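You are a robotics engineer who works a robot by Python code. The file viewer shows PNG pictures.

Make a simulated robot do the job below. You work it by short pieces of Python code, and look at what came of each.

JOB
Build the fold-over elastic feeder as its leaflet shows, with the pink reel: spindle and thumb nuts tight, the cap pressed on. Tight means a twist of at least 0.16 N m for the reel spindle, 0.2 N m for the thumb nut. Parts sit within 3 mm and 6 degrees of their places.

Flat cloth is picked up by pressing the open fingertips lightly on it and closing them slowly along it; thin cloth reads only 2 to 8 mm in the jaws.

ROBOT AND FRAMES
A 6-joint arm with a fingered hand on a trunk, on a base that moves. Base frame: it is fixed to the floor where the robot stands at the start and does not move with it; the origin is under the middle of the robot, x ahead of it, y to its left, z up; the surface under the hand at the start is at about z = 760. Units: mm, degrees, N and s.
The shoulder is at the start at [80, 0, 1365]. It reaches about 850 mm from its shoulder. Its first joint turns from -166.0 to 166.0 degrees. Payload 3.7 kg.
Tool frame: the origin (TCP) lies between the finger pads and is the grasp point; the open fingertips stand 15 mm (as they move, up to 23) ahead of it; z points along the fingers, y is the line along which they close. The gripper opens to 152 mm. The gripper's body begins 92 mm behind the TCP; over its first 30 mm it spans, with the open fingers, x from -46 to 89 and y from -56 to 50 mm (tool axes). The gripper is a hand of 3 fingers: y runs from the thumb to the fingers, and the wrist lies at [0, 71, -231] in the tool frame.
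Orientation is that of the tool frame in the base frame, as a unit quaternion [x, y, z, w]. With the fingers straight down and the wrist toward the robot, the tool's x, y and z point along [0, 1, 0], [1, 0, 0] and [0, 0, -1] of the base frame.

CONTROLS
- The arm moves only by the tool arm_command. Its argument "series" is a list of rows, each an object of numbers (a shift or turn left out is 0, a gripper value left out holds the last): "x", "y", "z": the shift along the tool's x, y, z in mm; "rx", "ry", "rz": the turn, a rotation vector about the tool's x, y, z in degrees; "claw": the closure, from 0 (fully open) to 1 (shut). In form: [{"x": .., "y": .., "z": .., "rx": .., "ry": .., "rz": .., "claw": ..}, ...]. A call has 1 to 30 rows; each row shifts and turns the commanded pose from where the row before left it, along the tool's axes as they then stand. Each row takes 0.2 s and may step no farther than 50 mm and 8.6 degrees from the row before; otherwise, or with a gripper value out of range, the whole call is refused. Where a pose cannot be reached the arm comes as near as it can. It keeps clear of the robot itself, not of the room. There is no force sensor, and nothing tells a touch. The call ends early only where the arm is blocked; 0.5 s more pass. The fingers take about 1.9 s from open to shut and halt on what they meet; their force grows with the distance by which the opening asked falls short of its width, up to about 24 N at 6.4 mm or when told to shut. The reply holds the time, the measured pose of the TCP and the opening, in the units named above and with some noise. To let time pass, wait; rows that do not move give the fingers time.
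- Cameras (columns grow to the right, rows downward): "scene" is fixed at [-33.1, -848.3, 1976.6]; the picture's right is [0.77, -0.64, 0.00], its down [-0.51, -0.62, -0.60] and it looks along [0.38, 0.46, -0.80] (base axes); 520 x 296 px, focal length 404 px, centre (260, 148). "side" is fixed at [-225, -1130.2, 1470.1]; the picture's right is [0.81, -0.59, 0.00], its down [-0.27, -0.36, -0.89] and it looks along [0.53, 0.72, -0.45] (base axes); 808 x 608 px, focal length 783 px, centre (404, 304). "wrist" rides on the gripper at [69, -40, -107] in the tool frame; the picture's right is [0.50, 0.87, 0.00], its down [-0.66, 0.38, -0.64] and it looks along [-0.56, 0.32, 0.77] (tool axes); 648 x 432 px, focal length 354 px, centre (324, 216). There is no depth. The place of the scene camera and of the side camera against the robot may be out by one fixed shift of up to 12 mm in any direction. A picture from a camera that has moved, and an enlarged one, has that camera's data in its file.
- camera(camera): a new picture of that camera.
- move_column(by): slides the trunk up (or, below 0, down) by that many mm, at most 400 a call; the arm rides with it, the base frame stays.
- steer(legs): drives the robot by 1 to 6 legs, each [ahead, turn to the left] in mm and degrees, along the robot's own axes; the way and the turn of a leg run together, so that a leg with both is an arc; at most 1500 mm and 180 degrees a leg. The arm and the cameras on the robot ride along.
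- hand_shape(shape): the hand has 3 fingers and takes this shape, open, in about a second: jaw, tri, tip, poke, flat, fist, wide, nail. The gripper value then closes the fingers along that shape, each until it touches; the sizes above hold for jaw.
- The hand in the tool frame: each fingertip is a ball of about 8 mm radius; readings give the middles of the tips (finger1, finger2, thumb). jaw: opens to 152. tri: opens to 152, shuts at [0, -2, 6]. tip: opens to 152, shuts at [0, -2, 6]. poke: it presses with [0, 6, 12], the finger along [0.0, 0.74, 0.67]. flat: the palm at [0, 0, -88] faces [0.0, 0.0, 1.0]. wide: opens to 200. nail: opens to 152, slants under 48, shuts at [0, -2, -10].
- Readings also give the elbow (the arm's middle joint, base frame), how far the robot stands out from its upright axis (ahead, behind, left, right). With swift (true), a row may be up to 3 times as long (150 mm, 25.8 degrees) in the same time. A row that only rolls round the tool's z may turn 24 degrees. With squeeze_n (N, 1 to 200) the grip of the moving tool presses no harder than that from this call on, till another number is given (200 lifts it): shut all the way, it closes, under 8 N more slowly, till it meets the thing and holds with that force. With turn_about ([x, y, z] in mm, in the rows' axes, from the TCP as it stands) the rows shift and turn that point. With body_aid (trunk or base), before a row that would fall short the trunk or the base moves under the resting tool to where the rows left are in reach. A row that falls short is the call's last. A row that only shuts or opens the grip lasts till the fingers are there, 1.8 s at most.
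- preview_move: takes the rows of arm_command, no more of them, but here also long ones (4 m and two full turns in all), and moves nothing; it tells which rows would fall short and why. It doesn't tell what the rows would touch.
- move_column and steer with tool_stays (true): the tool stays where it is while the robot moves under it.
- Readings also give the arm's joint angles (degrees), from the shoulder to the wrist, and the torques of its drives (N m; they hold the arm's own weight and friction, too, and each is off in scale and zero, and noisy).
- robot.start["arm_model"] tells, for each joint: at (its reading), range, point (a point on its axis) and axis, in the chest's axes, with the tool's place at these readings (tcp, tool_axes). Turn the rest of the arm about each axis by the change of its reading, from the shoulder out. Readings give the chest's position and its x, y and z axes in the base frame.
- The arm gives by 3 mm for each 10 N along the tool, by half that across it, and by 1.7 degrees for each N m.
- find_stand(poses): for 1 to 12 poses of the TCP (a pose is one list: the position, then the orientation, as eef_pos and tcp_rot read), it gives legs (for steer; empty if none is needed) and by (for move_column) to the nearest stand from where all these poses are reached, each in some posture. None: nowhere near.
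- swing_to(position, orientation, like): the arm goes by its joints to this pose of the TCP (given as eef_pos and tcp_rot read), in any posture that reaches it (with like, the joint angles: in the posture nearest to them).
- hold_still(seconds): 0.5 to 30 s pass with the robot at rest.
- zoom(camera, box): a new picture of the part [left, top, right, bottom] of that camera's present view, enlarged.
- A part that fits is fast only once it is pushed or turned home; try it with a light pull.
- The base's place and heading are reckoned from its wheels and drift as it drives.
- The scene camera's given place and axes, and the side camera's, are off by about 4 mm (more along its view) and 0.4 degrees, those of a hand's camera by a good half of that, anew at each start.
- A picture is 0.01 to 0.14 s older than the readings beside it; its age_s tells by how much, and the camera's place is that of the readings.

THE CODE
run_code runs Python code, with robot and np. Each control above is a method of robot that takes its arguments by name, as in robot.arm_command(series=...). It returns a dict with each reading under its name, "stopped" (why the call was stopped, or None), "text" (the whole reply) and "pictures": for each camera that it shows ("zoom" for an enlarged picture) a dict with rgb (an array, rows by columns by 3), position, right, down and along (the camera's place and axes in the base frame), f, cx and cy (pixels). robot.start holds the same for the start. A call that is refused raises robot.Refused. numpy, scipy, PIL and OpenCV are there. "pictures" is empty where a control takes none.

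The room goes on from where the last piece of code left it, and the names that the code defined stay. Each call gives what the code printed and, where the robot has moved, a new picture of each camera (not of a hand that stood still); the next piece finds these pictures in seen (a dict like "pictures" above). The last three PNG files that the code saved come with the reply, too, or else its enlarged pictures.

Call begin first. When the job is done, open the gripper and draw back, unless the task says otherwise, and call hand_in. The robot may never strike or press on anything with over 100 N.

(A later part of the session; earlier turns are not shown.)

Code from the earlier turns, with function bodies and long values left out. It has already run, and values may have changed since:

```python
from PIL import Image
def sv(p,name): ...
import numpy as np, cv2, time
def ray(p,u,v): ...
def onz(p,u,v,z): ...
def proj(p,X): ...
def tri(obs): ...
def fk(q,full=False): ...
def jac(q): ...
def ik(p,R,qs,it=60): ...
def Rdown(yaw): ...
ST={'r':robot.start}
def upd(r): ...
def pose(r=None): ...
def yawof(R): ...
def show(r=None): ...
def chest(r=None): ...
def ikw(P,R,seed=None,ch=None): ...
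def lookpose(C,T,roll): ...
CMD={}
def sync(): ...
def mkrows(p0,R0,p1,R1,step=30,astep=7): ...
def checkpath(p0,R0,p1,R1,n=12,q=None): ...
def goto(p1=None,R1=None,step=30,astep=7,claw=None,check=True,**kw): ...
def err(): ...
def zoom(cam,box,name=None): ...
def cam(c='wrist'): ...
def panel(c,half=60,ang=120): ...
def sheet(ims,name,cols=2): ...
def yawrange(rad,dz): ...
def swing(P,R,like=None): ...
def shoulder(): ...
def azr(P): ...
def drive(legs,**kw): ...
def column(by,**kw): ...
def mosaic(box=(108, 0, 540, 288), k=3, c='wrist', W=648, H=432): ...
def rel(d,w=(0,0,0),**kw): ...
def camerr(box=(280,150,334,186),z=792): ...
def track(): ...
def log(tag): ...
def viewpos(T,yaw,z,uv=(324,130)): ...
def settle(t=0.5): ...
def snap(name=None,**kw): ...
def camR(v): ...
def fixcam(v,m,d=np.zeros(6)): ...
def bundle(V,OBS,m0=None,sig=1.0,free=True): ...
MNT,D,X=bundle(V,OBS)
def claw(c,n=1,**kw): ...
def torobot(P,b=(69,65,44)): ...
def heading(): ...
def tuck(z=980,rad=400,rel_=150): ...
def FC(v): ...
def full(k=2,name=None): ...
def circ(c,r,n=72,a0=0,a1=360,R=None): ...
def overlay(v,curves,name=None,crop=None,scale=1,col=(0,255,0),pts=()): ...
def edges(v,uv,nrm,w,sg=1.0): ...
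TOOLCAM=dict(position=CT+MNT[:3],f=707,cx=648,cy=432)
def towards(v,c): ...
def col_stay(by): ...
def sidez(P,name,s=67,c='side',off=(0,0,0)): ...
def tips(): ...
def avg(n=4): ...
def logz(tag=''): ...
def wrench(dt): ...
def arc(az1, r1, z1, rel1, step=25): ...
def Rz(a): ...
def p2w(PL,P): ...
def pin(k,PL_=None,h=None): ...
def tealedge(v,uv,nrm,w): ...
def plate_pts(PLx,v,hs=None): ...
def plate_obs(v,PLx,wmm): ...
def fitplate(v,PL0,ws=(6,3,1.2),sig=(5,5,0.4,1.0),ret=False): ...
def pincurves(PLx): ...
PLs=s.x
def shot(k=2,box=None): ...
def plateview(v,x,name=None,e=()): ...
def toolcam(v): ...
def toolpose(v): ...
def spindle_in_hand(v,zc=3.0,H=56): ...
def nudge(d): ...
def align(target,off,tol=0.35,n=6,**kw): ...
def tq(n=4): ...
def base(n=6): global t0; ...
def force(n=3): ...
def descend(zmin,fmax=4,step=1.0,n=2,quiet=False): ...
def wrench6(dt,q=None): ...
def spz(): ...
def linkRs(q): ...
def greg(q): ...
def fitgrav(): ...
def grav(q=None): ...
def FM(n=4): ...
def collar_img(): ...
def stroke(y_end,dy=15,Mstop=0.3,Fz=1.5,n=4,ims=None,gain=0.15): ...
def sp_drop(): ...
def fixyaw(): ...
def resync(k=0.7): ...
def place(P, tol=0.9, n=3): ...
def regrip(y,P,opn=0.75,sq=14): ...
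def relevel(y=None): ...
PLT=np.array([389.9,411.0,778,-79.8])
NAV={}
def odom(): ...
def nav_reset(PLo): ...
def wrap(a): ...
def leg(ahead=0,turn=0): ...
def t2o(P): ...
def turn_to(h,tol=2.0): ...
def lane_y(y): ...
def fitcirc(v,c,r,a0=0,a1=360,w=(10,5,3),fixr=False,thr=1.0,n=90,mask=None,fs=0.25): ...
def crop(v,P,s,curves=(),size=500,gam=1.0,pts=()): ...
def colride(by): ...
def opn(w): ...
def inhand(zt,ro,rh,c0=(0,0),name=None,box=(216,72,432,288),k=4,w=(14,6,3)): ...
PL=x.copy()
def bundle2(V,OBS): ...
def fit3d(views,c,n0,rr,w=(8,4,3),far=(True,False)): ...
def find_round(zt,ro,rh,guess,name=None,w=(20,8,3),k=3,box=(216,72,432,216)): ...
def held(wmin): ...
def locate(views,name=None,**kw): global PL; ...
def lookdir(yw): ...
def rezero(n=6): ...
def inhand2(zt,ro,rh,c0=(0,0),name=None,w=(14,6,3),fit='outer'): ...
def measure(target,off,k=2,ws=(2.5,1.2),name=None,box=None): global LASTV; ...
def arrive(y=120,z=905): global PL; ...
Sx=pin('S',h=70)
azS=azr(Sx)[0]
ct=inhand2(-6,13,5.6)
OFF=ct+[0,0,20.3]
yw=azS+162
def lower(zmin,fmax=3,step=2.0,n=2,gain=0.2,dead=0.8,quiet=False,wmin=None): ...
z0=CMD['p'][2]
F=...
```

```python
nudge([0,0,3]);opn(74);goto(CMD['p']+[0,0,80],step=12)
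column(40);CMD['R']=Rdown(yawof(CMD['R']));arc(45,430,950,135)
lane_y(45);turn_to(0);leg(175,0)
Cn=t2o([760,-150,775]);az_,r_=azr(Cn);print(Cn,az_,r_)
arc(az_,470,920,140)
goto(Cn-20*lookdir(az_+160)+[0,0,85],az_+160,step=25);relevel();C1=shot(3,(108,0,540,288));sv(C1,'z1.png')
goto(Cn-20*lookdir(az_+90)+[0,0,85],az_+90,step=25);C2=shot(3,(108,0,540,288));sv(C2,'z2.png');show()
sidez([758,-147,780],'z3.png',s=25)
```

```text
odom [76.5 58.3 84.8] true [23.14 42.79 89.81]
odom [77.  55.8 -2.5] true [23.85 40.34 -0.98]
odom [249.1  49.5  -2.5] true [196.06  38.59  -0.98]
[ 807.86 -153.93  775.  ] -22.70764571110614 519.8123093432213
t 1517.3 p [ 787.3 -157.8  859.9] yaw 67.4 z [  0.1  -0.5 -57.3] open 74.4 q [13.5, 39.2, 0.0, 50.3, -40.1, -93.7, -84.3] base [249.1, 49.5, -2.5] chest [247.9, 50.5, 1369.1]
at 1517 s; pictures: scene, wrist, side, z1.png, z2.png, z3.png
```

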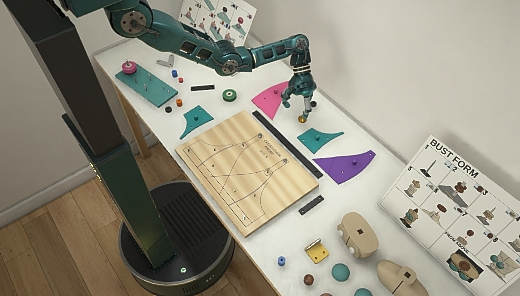

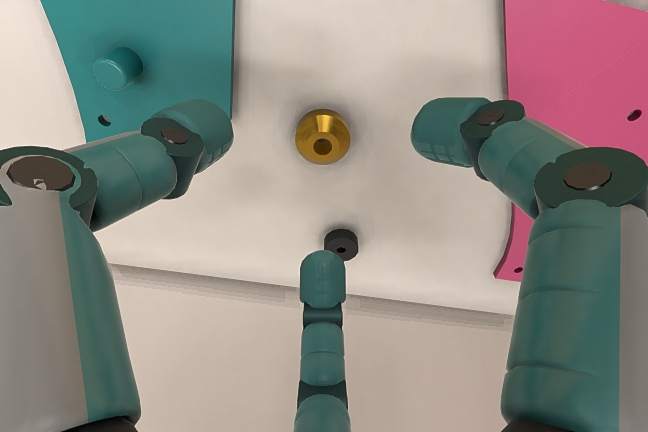

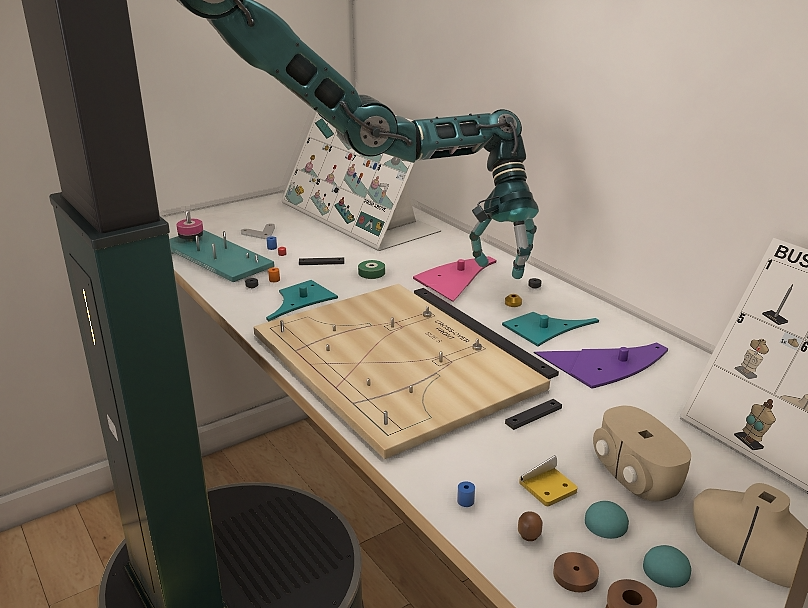

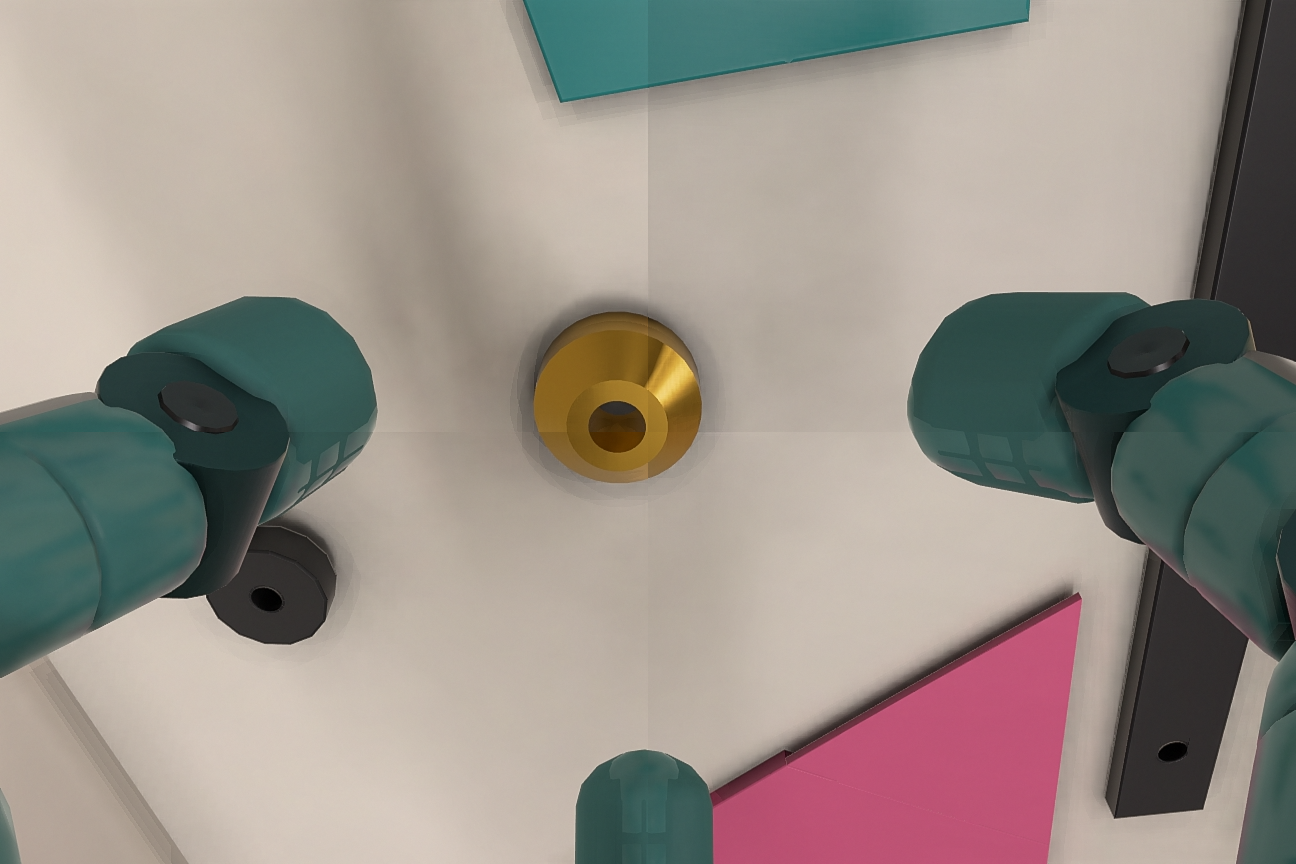

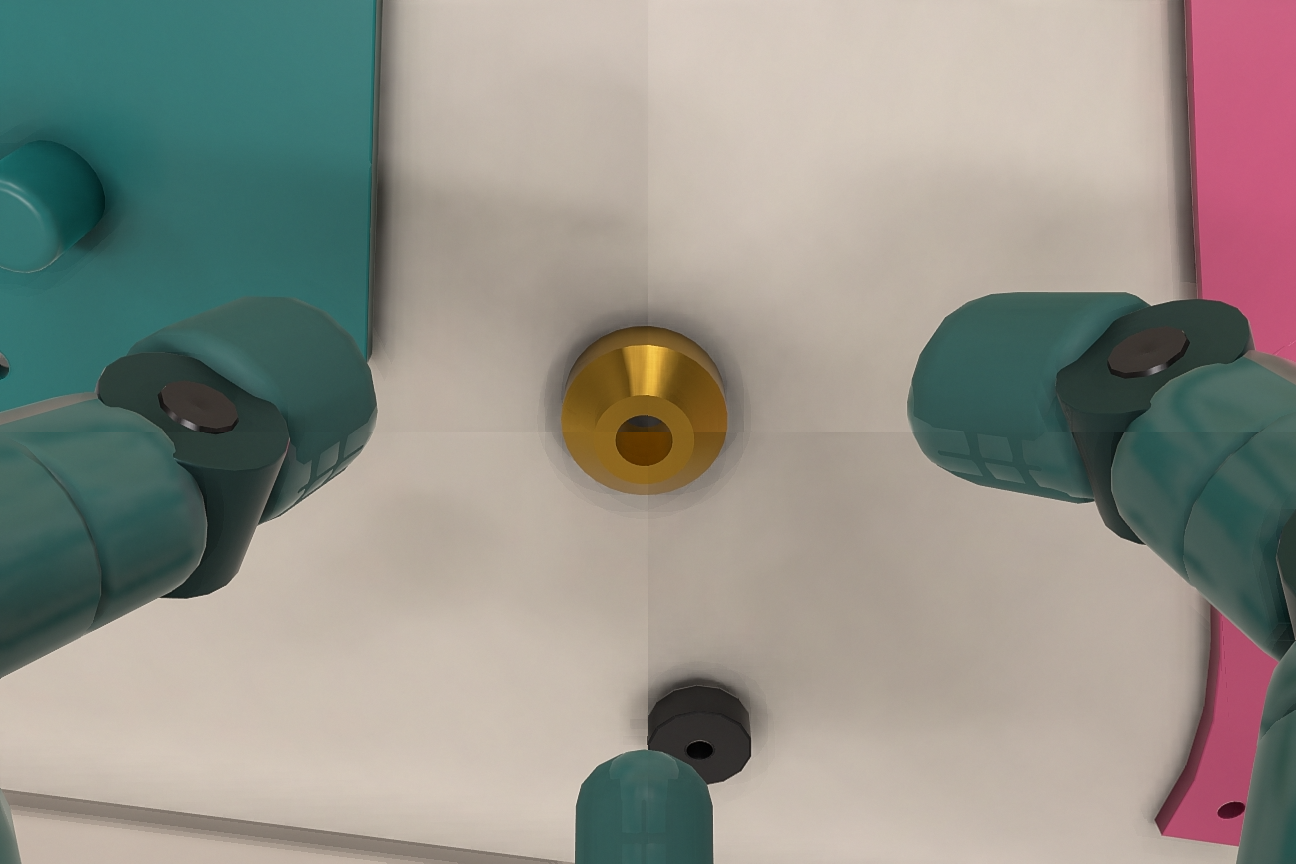

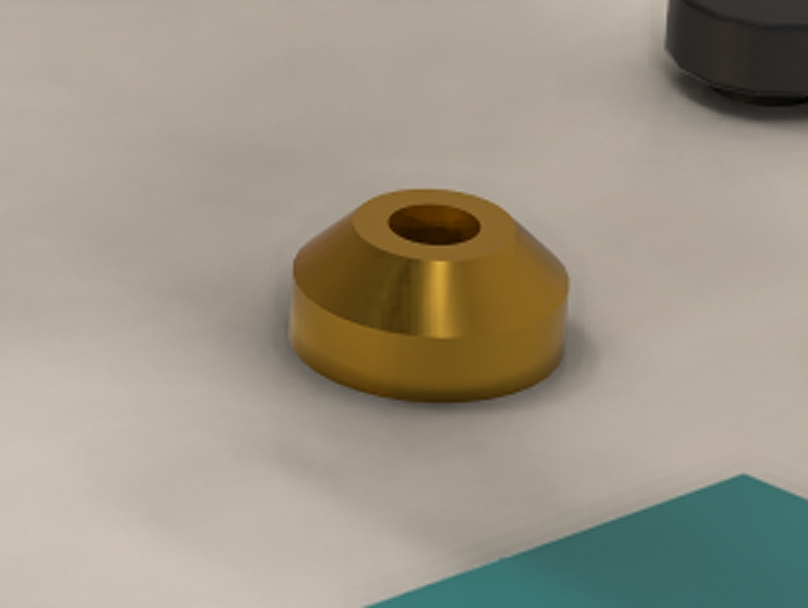

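```python
Xc,e=tri([(C1,617,426),(C2,644,440)]);print(Xc,e,'nut',tri([(C1,266,599),(C2,699,749)]))
for v in (C1,C2):
    c=onz(v,*proj(v,Xc),778);c,r,q,e=fitcirc(v,c,5.6,w=(4,3));a=towards(v,c);print(c,r,q,fitcirc(v,c,10,w=(5,3))[:3],fitcirc(v,c-[0,0,7],17,w=(6,3))[:3],fitcirc(v,c-[0,0,16],17,a-60,a+60,w=(4,3),fixr=True)[:3])
ims=[crop(v,c,26,[circ(c,5.6),circ(c,10),circ(c-[0,0,7],17),circ(c-[0,0,16],17)],600) for v in (C2,)]
z=sidez([847,-118,780],None,s=25);ims.append(Image.fromarray((255*(z['rgb']/255.)**.55).astype(np.uint8)).crop((104,4,704,604)));sheet(ims,'z1.png')
```

```text
[ 812.9  -155.17  776.33] [0.13, 0.13] nut (array([ 900.94, -129.2 ,  774.5 ]), [0.0, 0.0])
[ 812.59 -155.86  778.  ] 5.66 1.0 (array([ 812.58, -155.87,  778.  ]), 9.98, 1.0) (array([ 812.6 , -155.86,  771.  ]), 16.97, 1.0) (array([ 812.59, -155.79,  762.  ]), 17.0, 1.0)
[ 812.3  -155.15  778.  ] 5.67 1.0 (array([ 812.3 , -155.17,  778.  ]), 9.99, 1.0) (array([ 812.32, -155.15,  771.  ]), 16.97, 1.0) (array([ 812.32, -155.14,  762.  ]), 17.0, 1.0)
at 1517 s; pictures: z1.png
```

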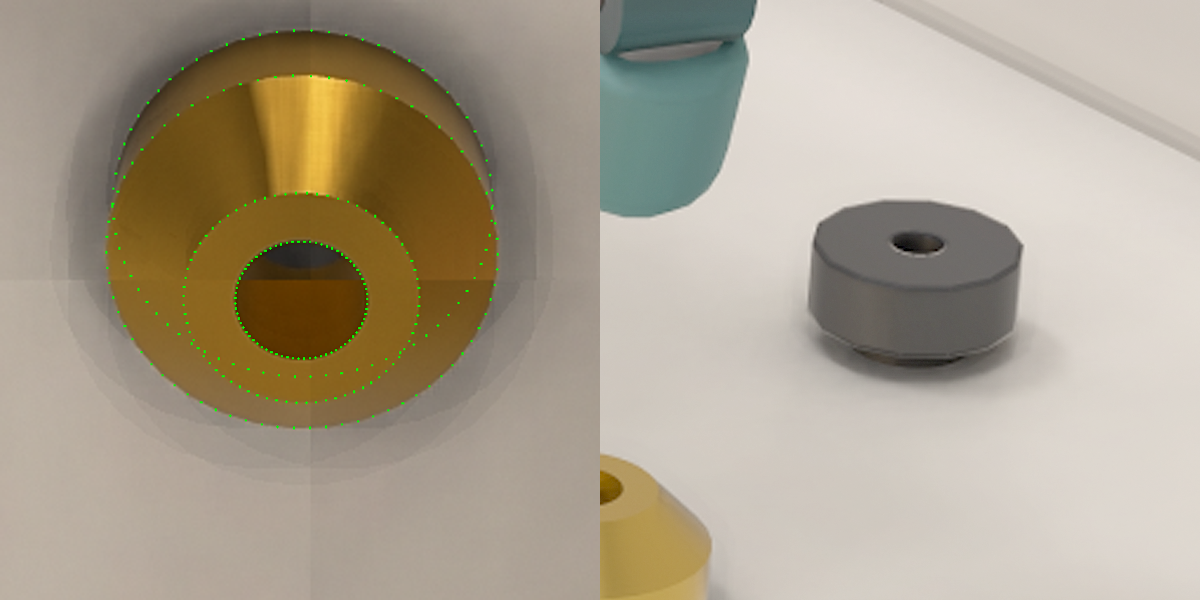

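```python
CN=np.array([812.45,-155.5,0])
upd(robot.hand_shape(shape='nail'));opn(45);print(tips())
yw=az_+140
goto(CN+[0,0,860],yw);colride(-70);relevel();place(CN+[0,0,785])
c2,rel_=find_round(778,10,5.6,CN,box=(216,108,432,252));nudge(np.r_[rel_[:2],0]);rezero()
descend(770,1.5,step=3);descend(750,2.0,step=1,n=3);show();print(tips())
c2,rel_=find_round(778,10,5.6,CN,box=(216,144,432,288))
sidez([758,-147,785],'z1.png',s=45);zoom('wrist',[162,90,486,306],'z2.png')
```

```text
[[ 26.1  14.7  -9.6]
 [-25.6  15.6 -10.2]
 [  0.  -31.5  -9.2]]
hole [ 813.3  -156.27  778.  ] 1.0 outer [ 813.31 -156.27  778.  ] 10.0 1.0 rel [ 0.35 -0.06 -7.1 ]
z 782.0 meas 781.2 F [-0.02  0.14  0.35]
z 779.0 meas 778.6 F [ 0.31 -0.18 -0.11]
z 776.0 meas 775.0 F [0.13 0.04 0.33]
z 773.0 meas 772.8 F [ 0.03 -0.25  0.51]
z 770.0 meas 770.2 F [ 0.1   0.03 -0.23]
z 769.0 meas 767.6 F [ 0.13 -0.19 -0.14]
z 768.0 meas 768.0 F [ 0.26 -0.12 -0.21]
z 767.0 meas 768.0 F [ 0.4  -0.16 -0.68]
z 766.0 meas 765.1 F [ 0.21 -0.2  -0.27]
z 765.0 meas 763.4 F [-0.04  0.17  0.73]
z 764.0 meas 763.6 F [ 0.27 -0.11 -0.35]
z 763.0 meas 763.6 F [ 0.03 -0.06  0.22]
z 762.0 meas 762.1 F [ 0.34 -0.25 -0.35]
z 761.0 meas 759.9 F [ 0.22 -0.22 -0.11]
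z 760.0 meas 759.9 F [ 0.3  -0.22 -0.71]
z 759.0 meas 758.3 F [ 0.12  0.03 -0.04]
z 758.0 meas 758.2 F [ 0.71 -0.8   0.1 ]
z 757.0 meas 758.3 F [0.1  0.04 3.77]
t 1566.6 p [ 813.6 -155.8  758.6] yaw 117.3 z [  0.1  -0.2 -57.3] open 44.0 q [14.6, 32.7, 0.0, 55.8, -31.6, -62.0, -125.7] base [249.1, 49.5, -2.5] chest [246.7, 49.5, 1298.3]
[[ 26.5  14.9 -10.3]
 [-26.9  14.8 -10.3]
 [ -0.1 -31.2 -10.5]]
hole [ 811.75 -156.04  778.  ] 1.0 outer [ 811.84 -155.94  778.  ] 9.92 0.9 rel [-2.01 -0.5  20.11]
at 1567 s; pictures: scene, wrist, side, z1.png, z2.png
```

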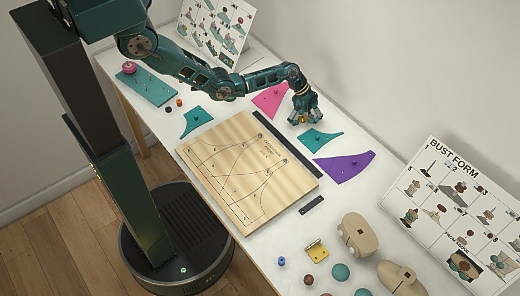

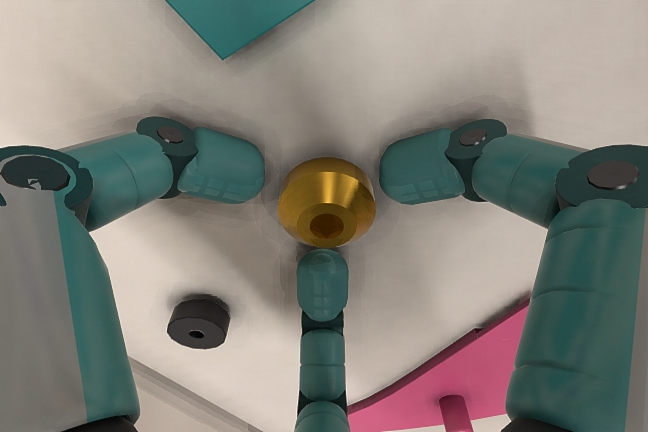

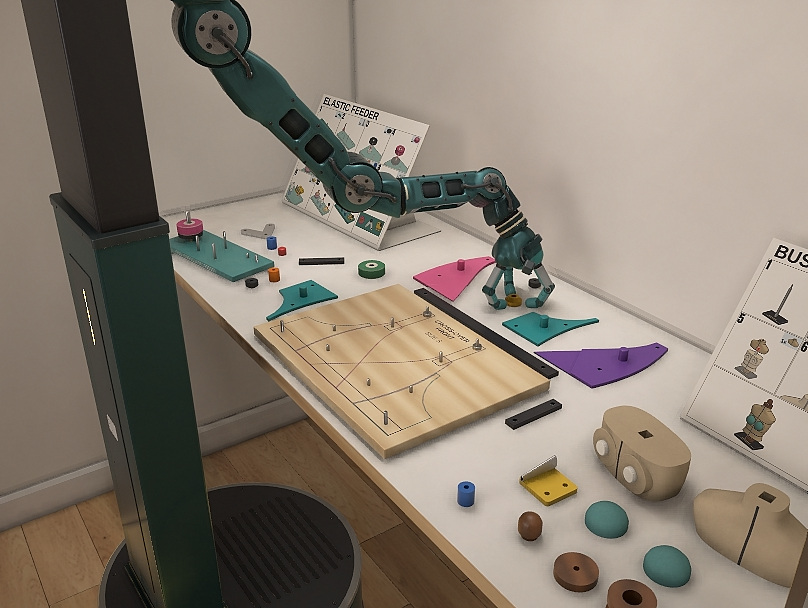

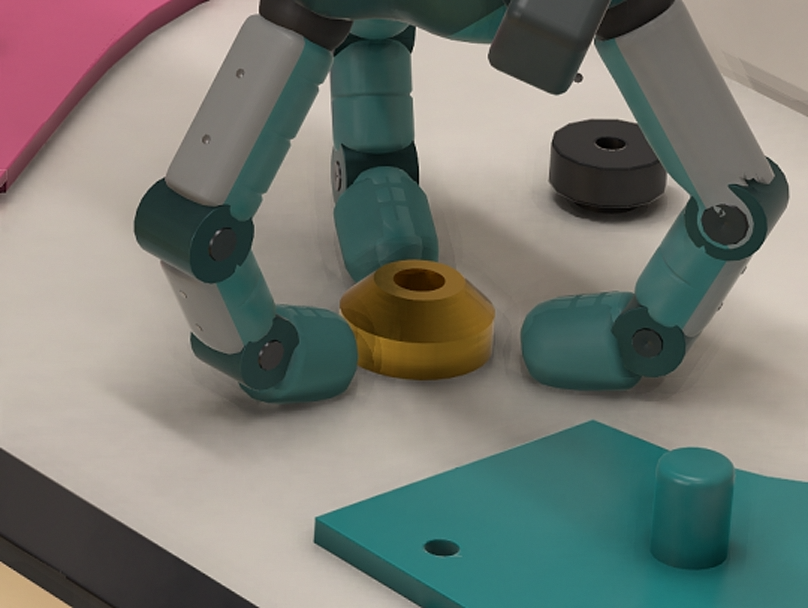

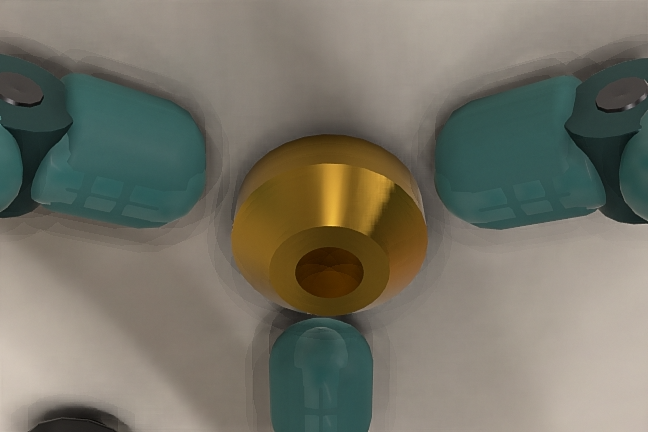

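```python
nudge([0,0,2.5]);nudge([-1.5,-0.4,0]);F=descend(755,1.2,step=0.8,n=3)
claw(1.0,squeeze_n=5);settle();print(ST['r']['opening'],tips(),force())
def inhand2(zt,ro,rh,c0=(0,0),name=None,w=(14,6,3),fit='outer'):
    vv=proj(TOOLCAM,[0,0,zt])[1]/2; y0=int(np.clip(vv-72,0,288))
    t=toolcam(shot(3,(216,y0,432,y0+144)) if ro<20 else shot(2,(162,54,486,270)))
    if rh: ch,r2,q2,e=fitcirc(t,[c0[0],c0[1],zt],rh,w=w,fixr=True);ch,r2,q2,e=fitcirc(t,ch,rh,w=(3,))
    else: ch,r2,q2=np.array([c0[0],c0[1],zt]),0,0
    c,r,q,e=fitcirc(t,ch,ro,w=(6,3,2),n=150,fs=0.15)
    C=t['position'];s=ro/r if fit=='outer' else rh/r2;ct=C+s*((ch if rh else c)-C)
    print('hole',ch,r2,q2,'outer',c,r,q,'-> top centre',ct,'open',ST['r']['opening'])
    if name: crop(t,c,ro*1.4+8,[circ(c,r)]+([circ(ch,r2)] if rh else []),600,.6).save(name)
    ST['t']=t
    return ct
inhand2(-20,10,5.65)
claw(1.0,squeeze_n=9);settle();print(ST['r']['opening'],tips(),force());inhand2(-20,10,5.65)
goto(CMD['p']+[0,0,10],step=3,check=False);inhand2(-20,10,5.65)
for i in range(3):
    goto(CMD['p']+[10,15,6],step=25,check=False);goto(CMD['p']-[10,15,6],step=25,check=False)
upd(robot.hold_still(seconds=20));ct=inhand2(-20,10,5.65,name='z2.png');print(tips())
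sidez([758,-147,790],'z1.png',s=35)
```

```text
z 758.7 meas 758.0 F [ 0.48 -0.47  0.38]
z 757.9 meas 757.9 F [ 0.06 -0.6   1.24]
31.2 [[ 19.6  11.8 -11.4]
 [-20.2  12.7 -11.5]
 [ -0.3 -23.4 -10.8]] [-0.25  0.    0.62]
hole [ -0.79  -0.03 -20.  ] 5.71 1.0 outer [ -0.81  -0.02 -20.  ] 10.07 1.0 -> top centre [ -0.3   -0.31 -20.6 ] open 30.4
29.9 [[ 19.5  11.3 -11.4]
 [-20.1  11.5 -11.3]
 [ -0.4 -21.8 -11.6]] [0.22 0.46 0.41]
hole [ -0.95   0.18 -20.  ] 5.7 1.0 outer [ -0.96   0.18 -20.  ] 10.06 0.99 -> top centre [ -0.53  -0.06 -20.52] open 29.9
hole [ -0.92   0.17 -20.  ] 5.69 1.0 outer [ -0.94   0.18 -20.  ] 10.03 0.99 -> top centre [ -0.72   0.05 -20.26] open 29.6
hole [ -0.86   0.25 -20.  ] 5.7 0.99 outer [ -0.88   0.25 -20.  ] 10.05 0.99 -> top centre [ -0.51   0.05 -20.43] open 29.1
[[ 19.5  11.3 -11.4]
 [-20.   12.1 -11.1]
 [ -0.1 -22.5 -11. ]]
at 1608 s; pictures: scene, wrist, side, z2.png, z1.png
```

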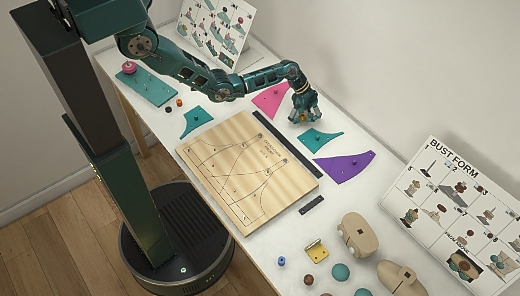

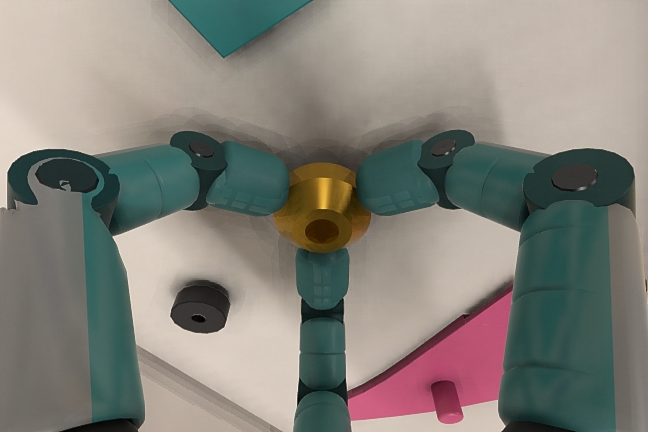

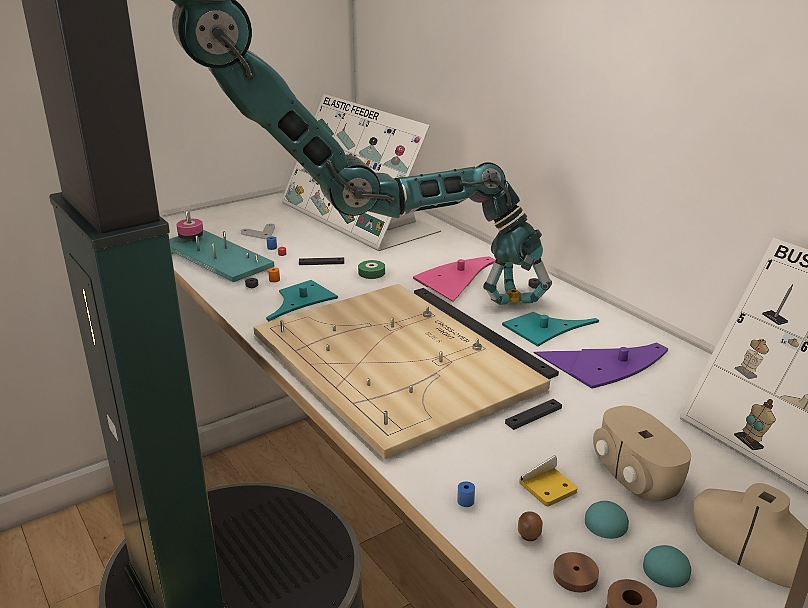

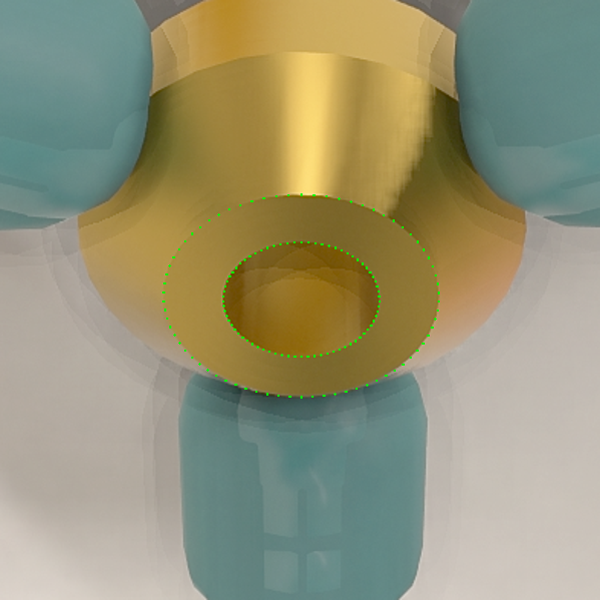

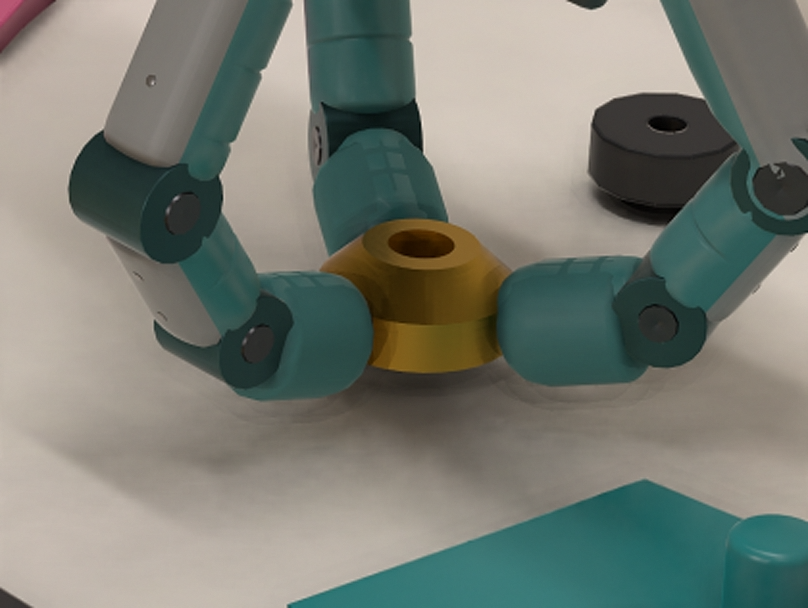

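```python
goto(CMD['p']+[0,0,55],step=8);held(25)
arc(0,390,830,140,step=12);held(25)
arc(40,390,850,135,step=12);held(25)
PL=np.r_[t2o(PLT[:3]),PLT[3]+odom()[2]-NAV['T'][2]];Sx=pin('S',h=70);azS,rS=azr(Sx);print(PL,azS,rS)
goto(CMD['p']+[0,0,30],step=10)
yw=azS+110;goto(Sx+25*lookdir(yw)+[0,0,35],yw,step=12,astep=4);relevel();held(25)
v=shot();x,cnt,e=fitplate(v,PL,ws=(14,6,3,1.2),ret=True,sig=(15,15,0.4,2));print(x,cnt);PL=x.copy();PL[2]=778
overlay(v,pincurves(x)+[circ(pin('S',x,70),4)],'z1.png',pts=e)
```

```text
[452.72 416.65 778.   -81.32] 76.79647388033538 478.4503740756344
[452.27 415.38 778.18 -81.4 ] {(0, 1): 15, (0, -1): 43, (-1, 0): 37}
at 1629 s; pictures: scene, wrist, side, z1.png
```

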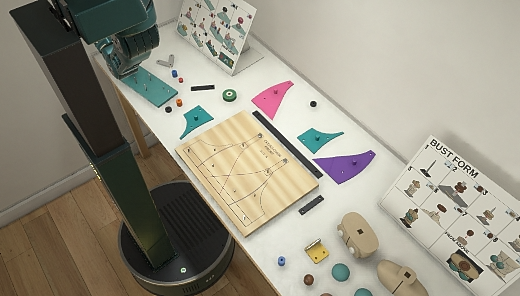

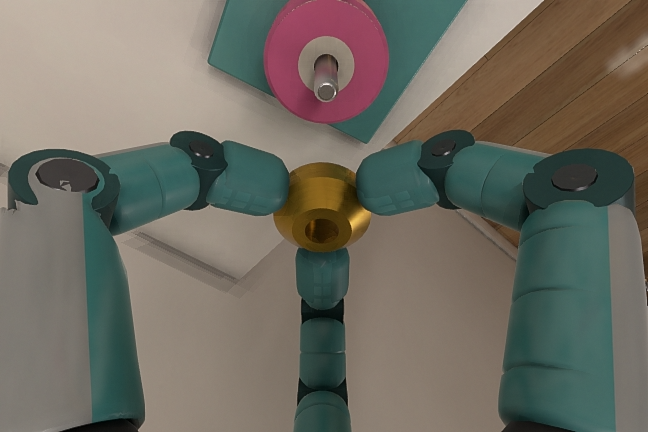

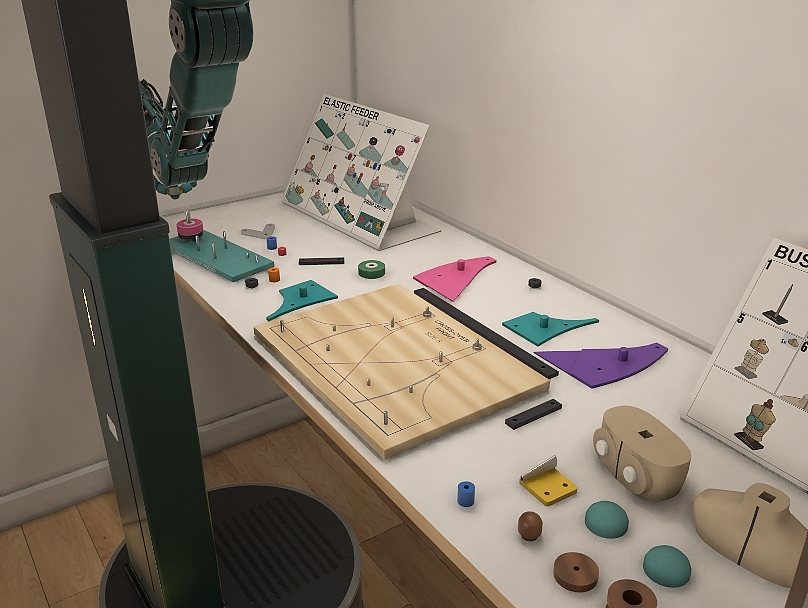

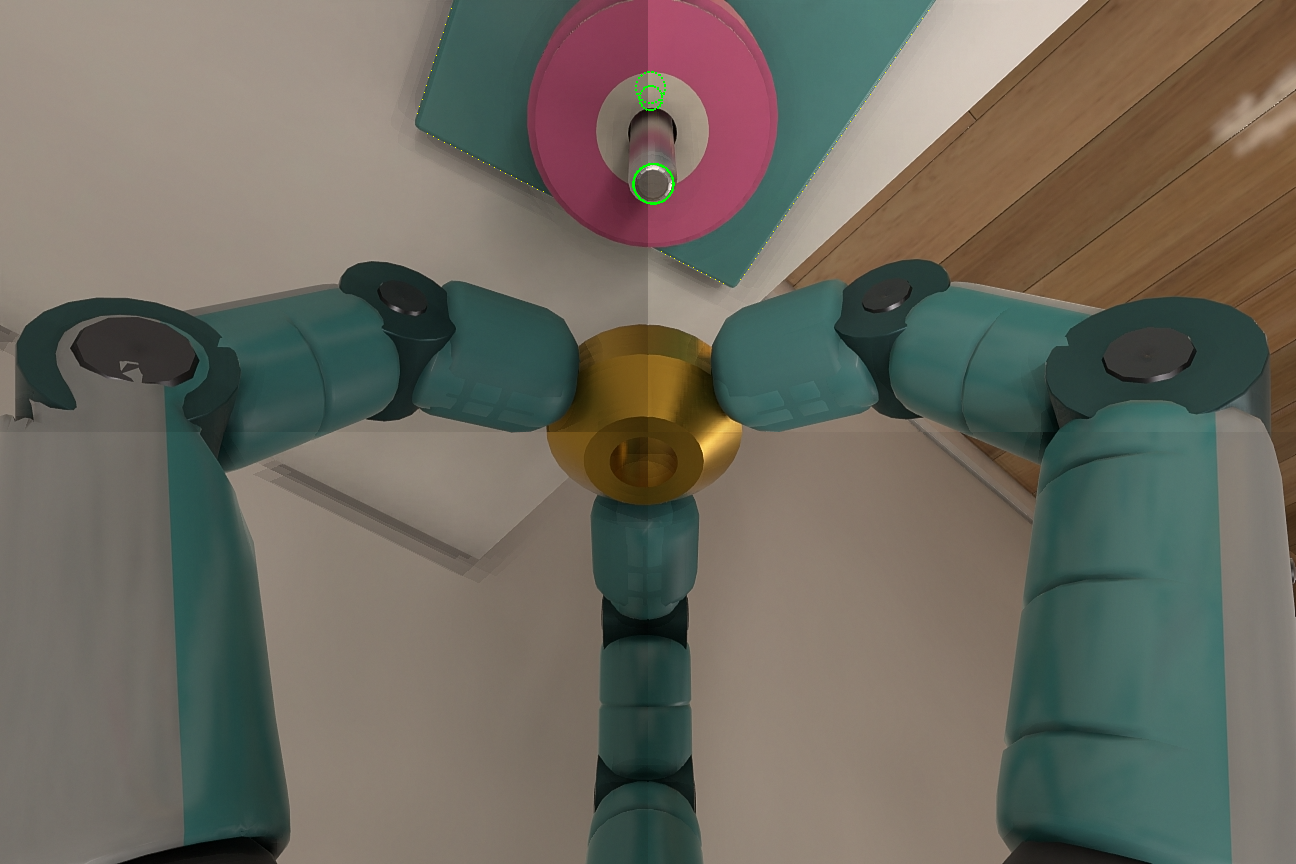

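```python
Sx=pin('S',h=70)
locate([(Sx+20*lookdir(azS+95)+[0,0,25],azS+95),(Sx+20*lookdir(azS+125)+[0,0,25],azS+125)],step=10,astep=4);nav_reset(PL)
ct=inhand2(-20.4,10,5.65);OFF=ct+[0,0,16]
yw=azS+120;goto(pin('S',h=70)-Rdown(yw)@OFF+[0,0,10],yw,step=8);goto(CMD['p']-[0,0,6],step=2.5)
er=align(lambda x:pin('S',x,70),OFF,tol=0.45,n=4,name='z1.png')
rezero();z0=CMD['p'][2];F=lower(z0-12,3,step=1.5)
if F[2]<2.4:
    F=lower(819,3,step=3)
    if F[2]<2.4: F=lower(808,3,step=1.5)
print(pose()[0]);sidez([365,505,825],'z2.png',s=50)
```

```text
[452.49 415.61 778.15 -81.37] {(0, 1): 26, (0, -1): 38, (-1, 0): 30}
[452.36 416.3  778.33 -81.42] {(0, 1): 12, (0, -1): 62, (-1, 0): 36}
PL [452.43 415.96 778.   -81.4 ]
true pose [196.86  39.02  -0.9 ]
hole [ -0.4  -0.1 -20.4] 5.68 1.0 outer [ -0.41  -0.09 -20.4 ] 10.0 1.0 -> top centre [ -0.4  -0.1 -20.4] open 29.2
align [ 0.21 -1.2  -1.37] plate [452.72 414.96 777.56 -81.42] {(0, -1): 38, (-1, 0): 15}
align [-0.16  0.02 -1.99] plate [453.23 416.05 777.68 -81.38] {(0, -1): 38, (-1, 0): 13}
z 846.1 [438.1 512.4 845. ] F [-0.22 -0.25 -0.52] 29.2
z 844.6 [438.3 512.8 842.1] F [-0.3  -0.47  0.36] 29.2
z 843.1 [438.4 512.9 841.2] F [-0.14  0.27 -0.16] 29.2
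z 841.6 [437.4 513.3 840.2] F [-0.42  0.37  0.46] 29.2
z 840.1 [438.2 511.6 838.9] F [ 0.82  2.15 -1.1 ] 29.1
z 838.6 [439.4 512.4 836.7] F [-0.66  0.43 -0.2 ] 29.1
z 837.1 [438.  512.7 836. ] F [-2.3  -2.08  0.69] 29.2
z 835.6 [438.3 511.9 834.5] F [-0.42 -0.28  0.48] 29.2
z 832.6 [437.6 512.3 830.5] F [-0.1   0.33  0.61] 29.0
z 829.6 [438.  512.5 827.6] F [-0.52  0.28  0.33] 29.0
z 826.6 [437.6 512.2 824.9] F [ 0.82  3.35 -1.02] 29.1
z 823.6 [438.1 512.  822.2] F [-0.42  2.53 -0.33] 29.0
z 820.6 [438.4 511.9 820.3] F [-1.44 -1.03  0.95] 28.9
z 819.0 [438.3 512.5 816.8] F [-0.24  0.21 -0.07] 28.4
z 817.5 [439.1 513.5 816. ] F [-1.45 -0.64  0.51] 28.4
z 816.0 [436.9 513.8 814.9] F [ 0.05 -0.99  0.85] 28.5
z 814.5 [436.9 513.7 814.5] F [-0.01 -0.44  3.96] 29.4
stop F [ 0.16 -0.97  4.64]
[436.9 513.7 814.5]
at 1677 s; pictures: scene, wrist, side, z1.png, z2.png
```

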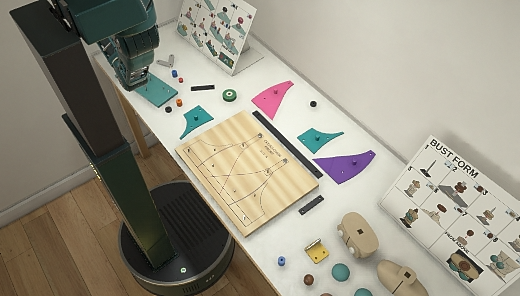

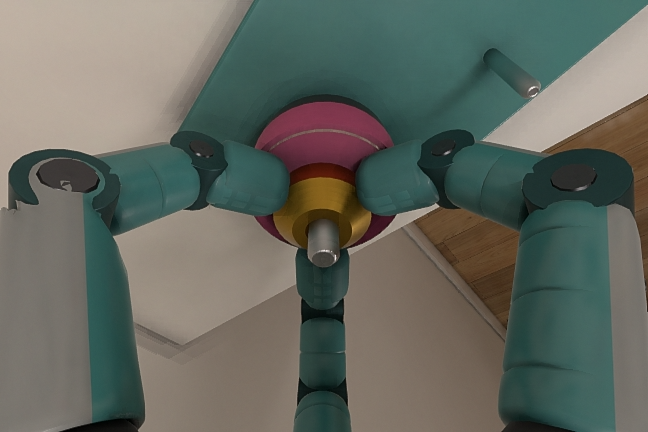

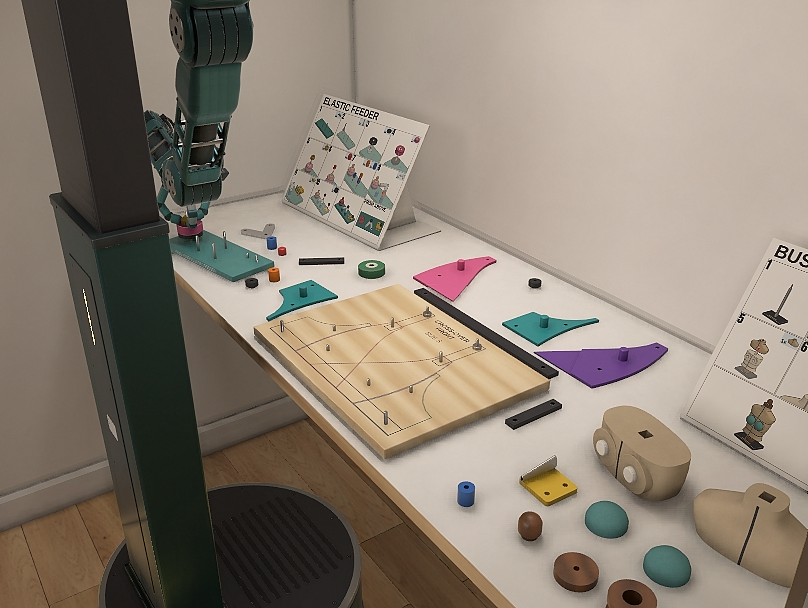

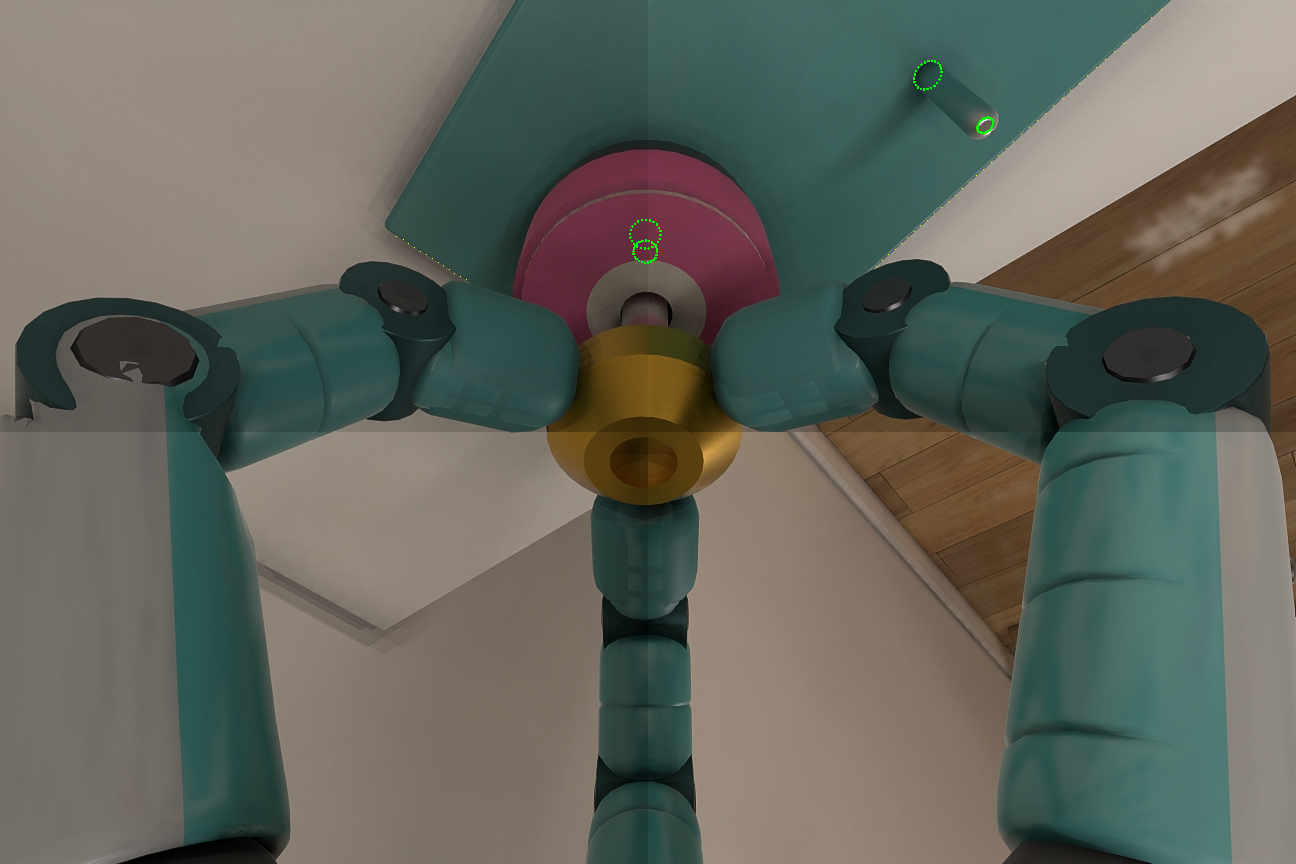

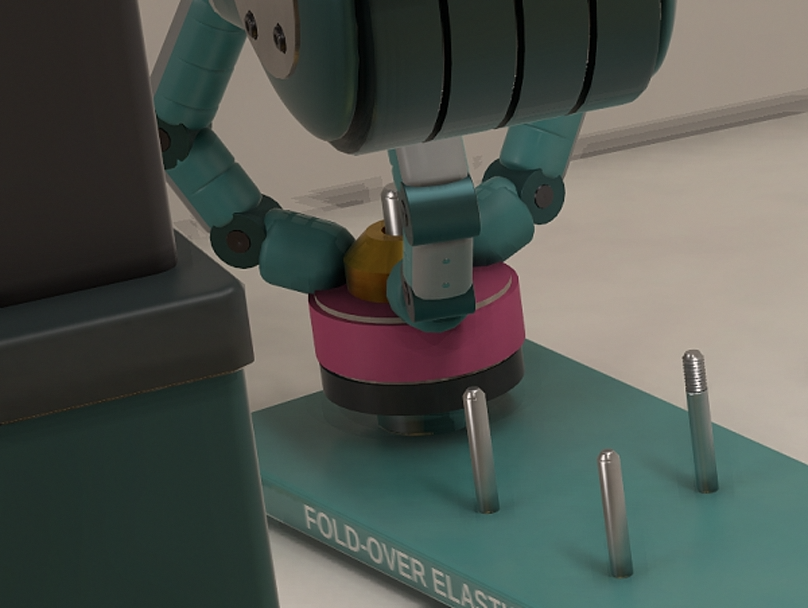

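```python
nudge([0,0,1.5]);opn(45);goto(CMD['p']+[0,0,75],step=10)
upd(robot.hand_shape(shape='tri'));opn(80)
def s2o(Xs):
    # survey coordinates -> present odometry coordinates, through the plate
    return p2w(PL,(np.array(Xs)-PLs[:3])@Rz(PLs[3]))
Cp=s2o(X['cap']);az_,r_=azr(Cp);print(Cp,az_,r_,s2o(X['blue']))
goto(Cp+5*lookdir(az_+160)+[0,0,90],az_+160,step=20);relevel();P1=shot(3,(108,0,540,288));sv(P1,'z1.png')
goto(Cp-10*lookdir(az_+115)+[0,0,70],az_+115,step=20);P2=shot(3,(108,0,540,288));sv(P2,'z2.png');show()
```

```text
[577.42 339.86 778.09] 49.43508799024135 383.6347445281684 [577.2  386.71 786.33]
t 1690.3 p [580.9 333.3 846.4] yaw 164.3 z [  0.2  -0.  -57.3] open 79.8 q [-61.2, 13.5, 0.0, 107.0, -39.8, -103.9, -121.2] base [249.1, 49.5, -2.5] chest [248.0, 51.8, 1299.5]
at 1690 s; pictures: scene, wrist, side, z1.png, z2.png
```

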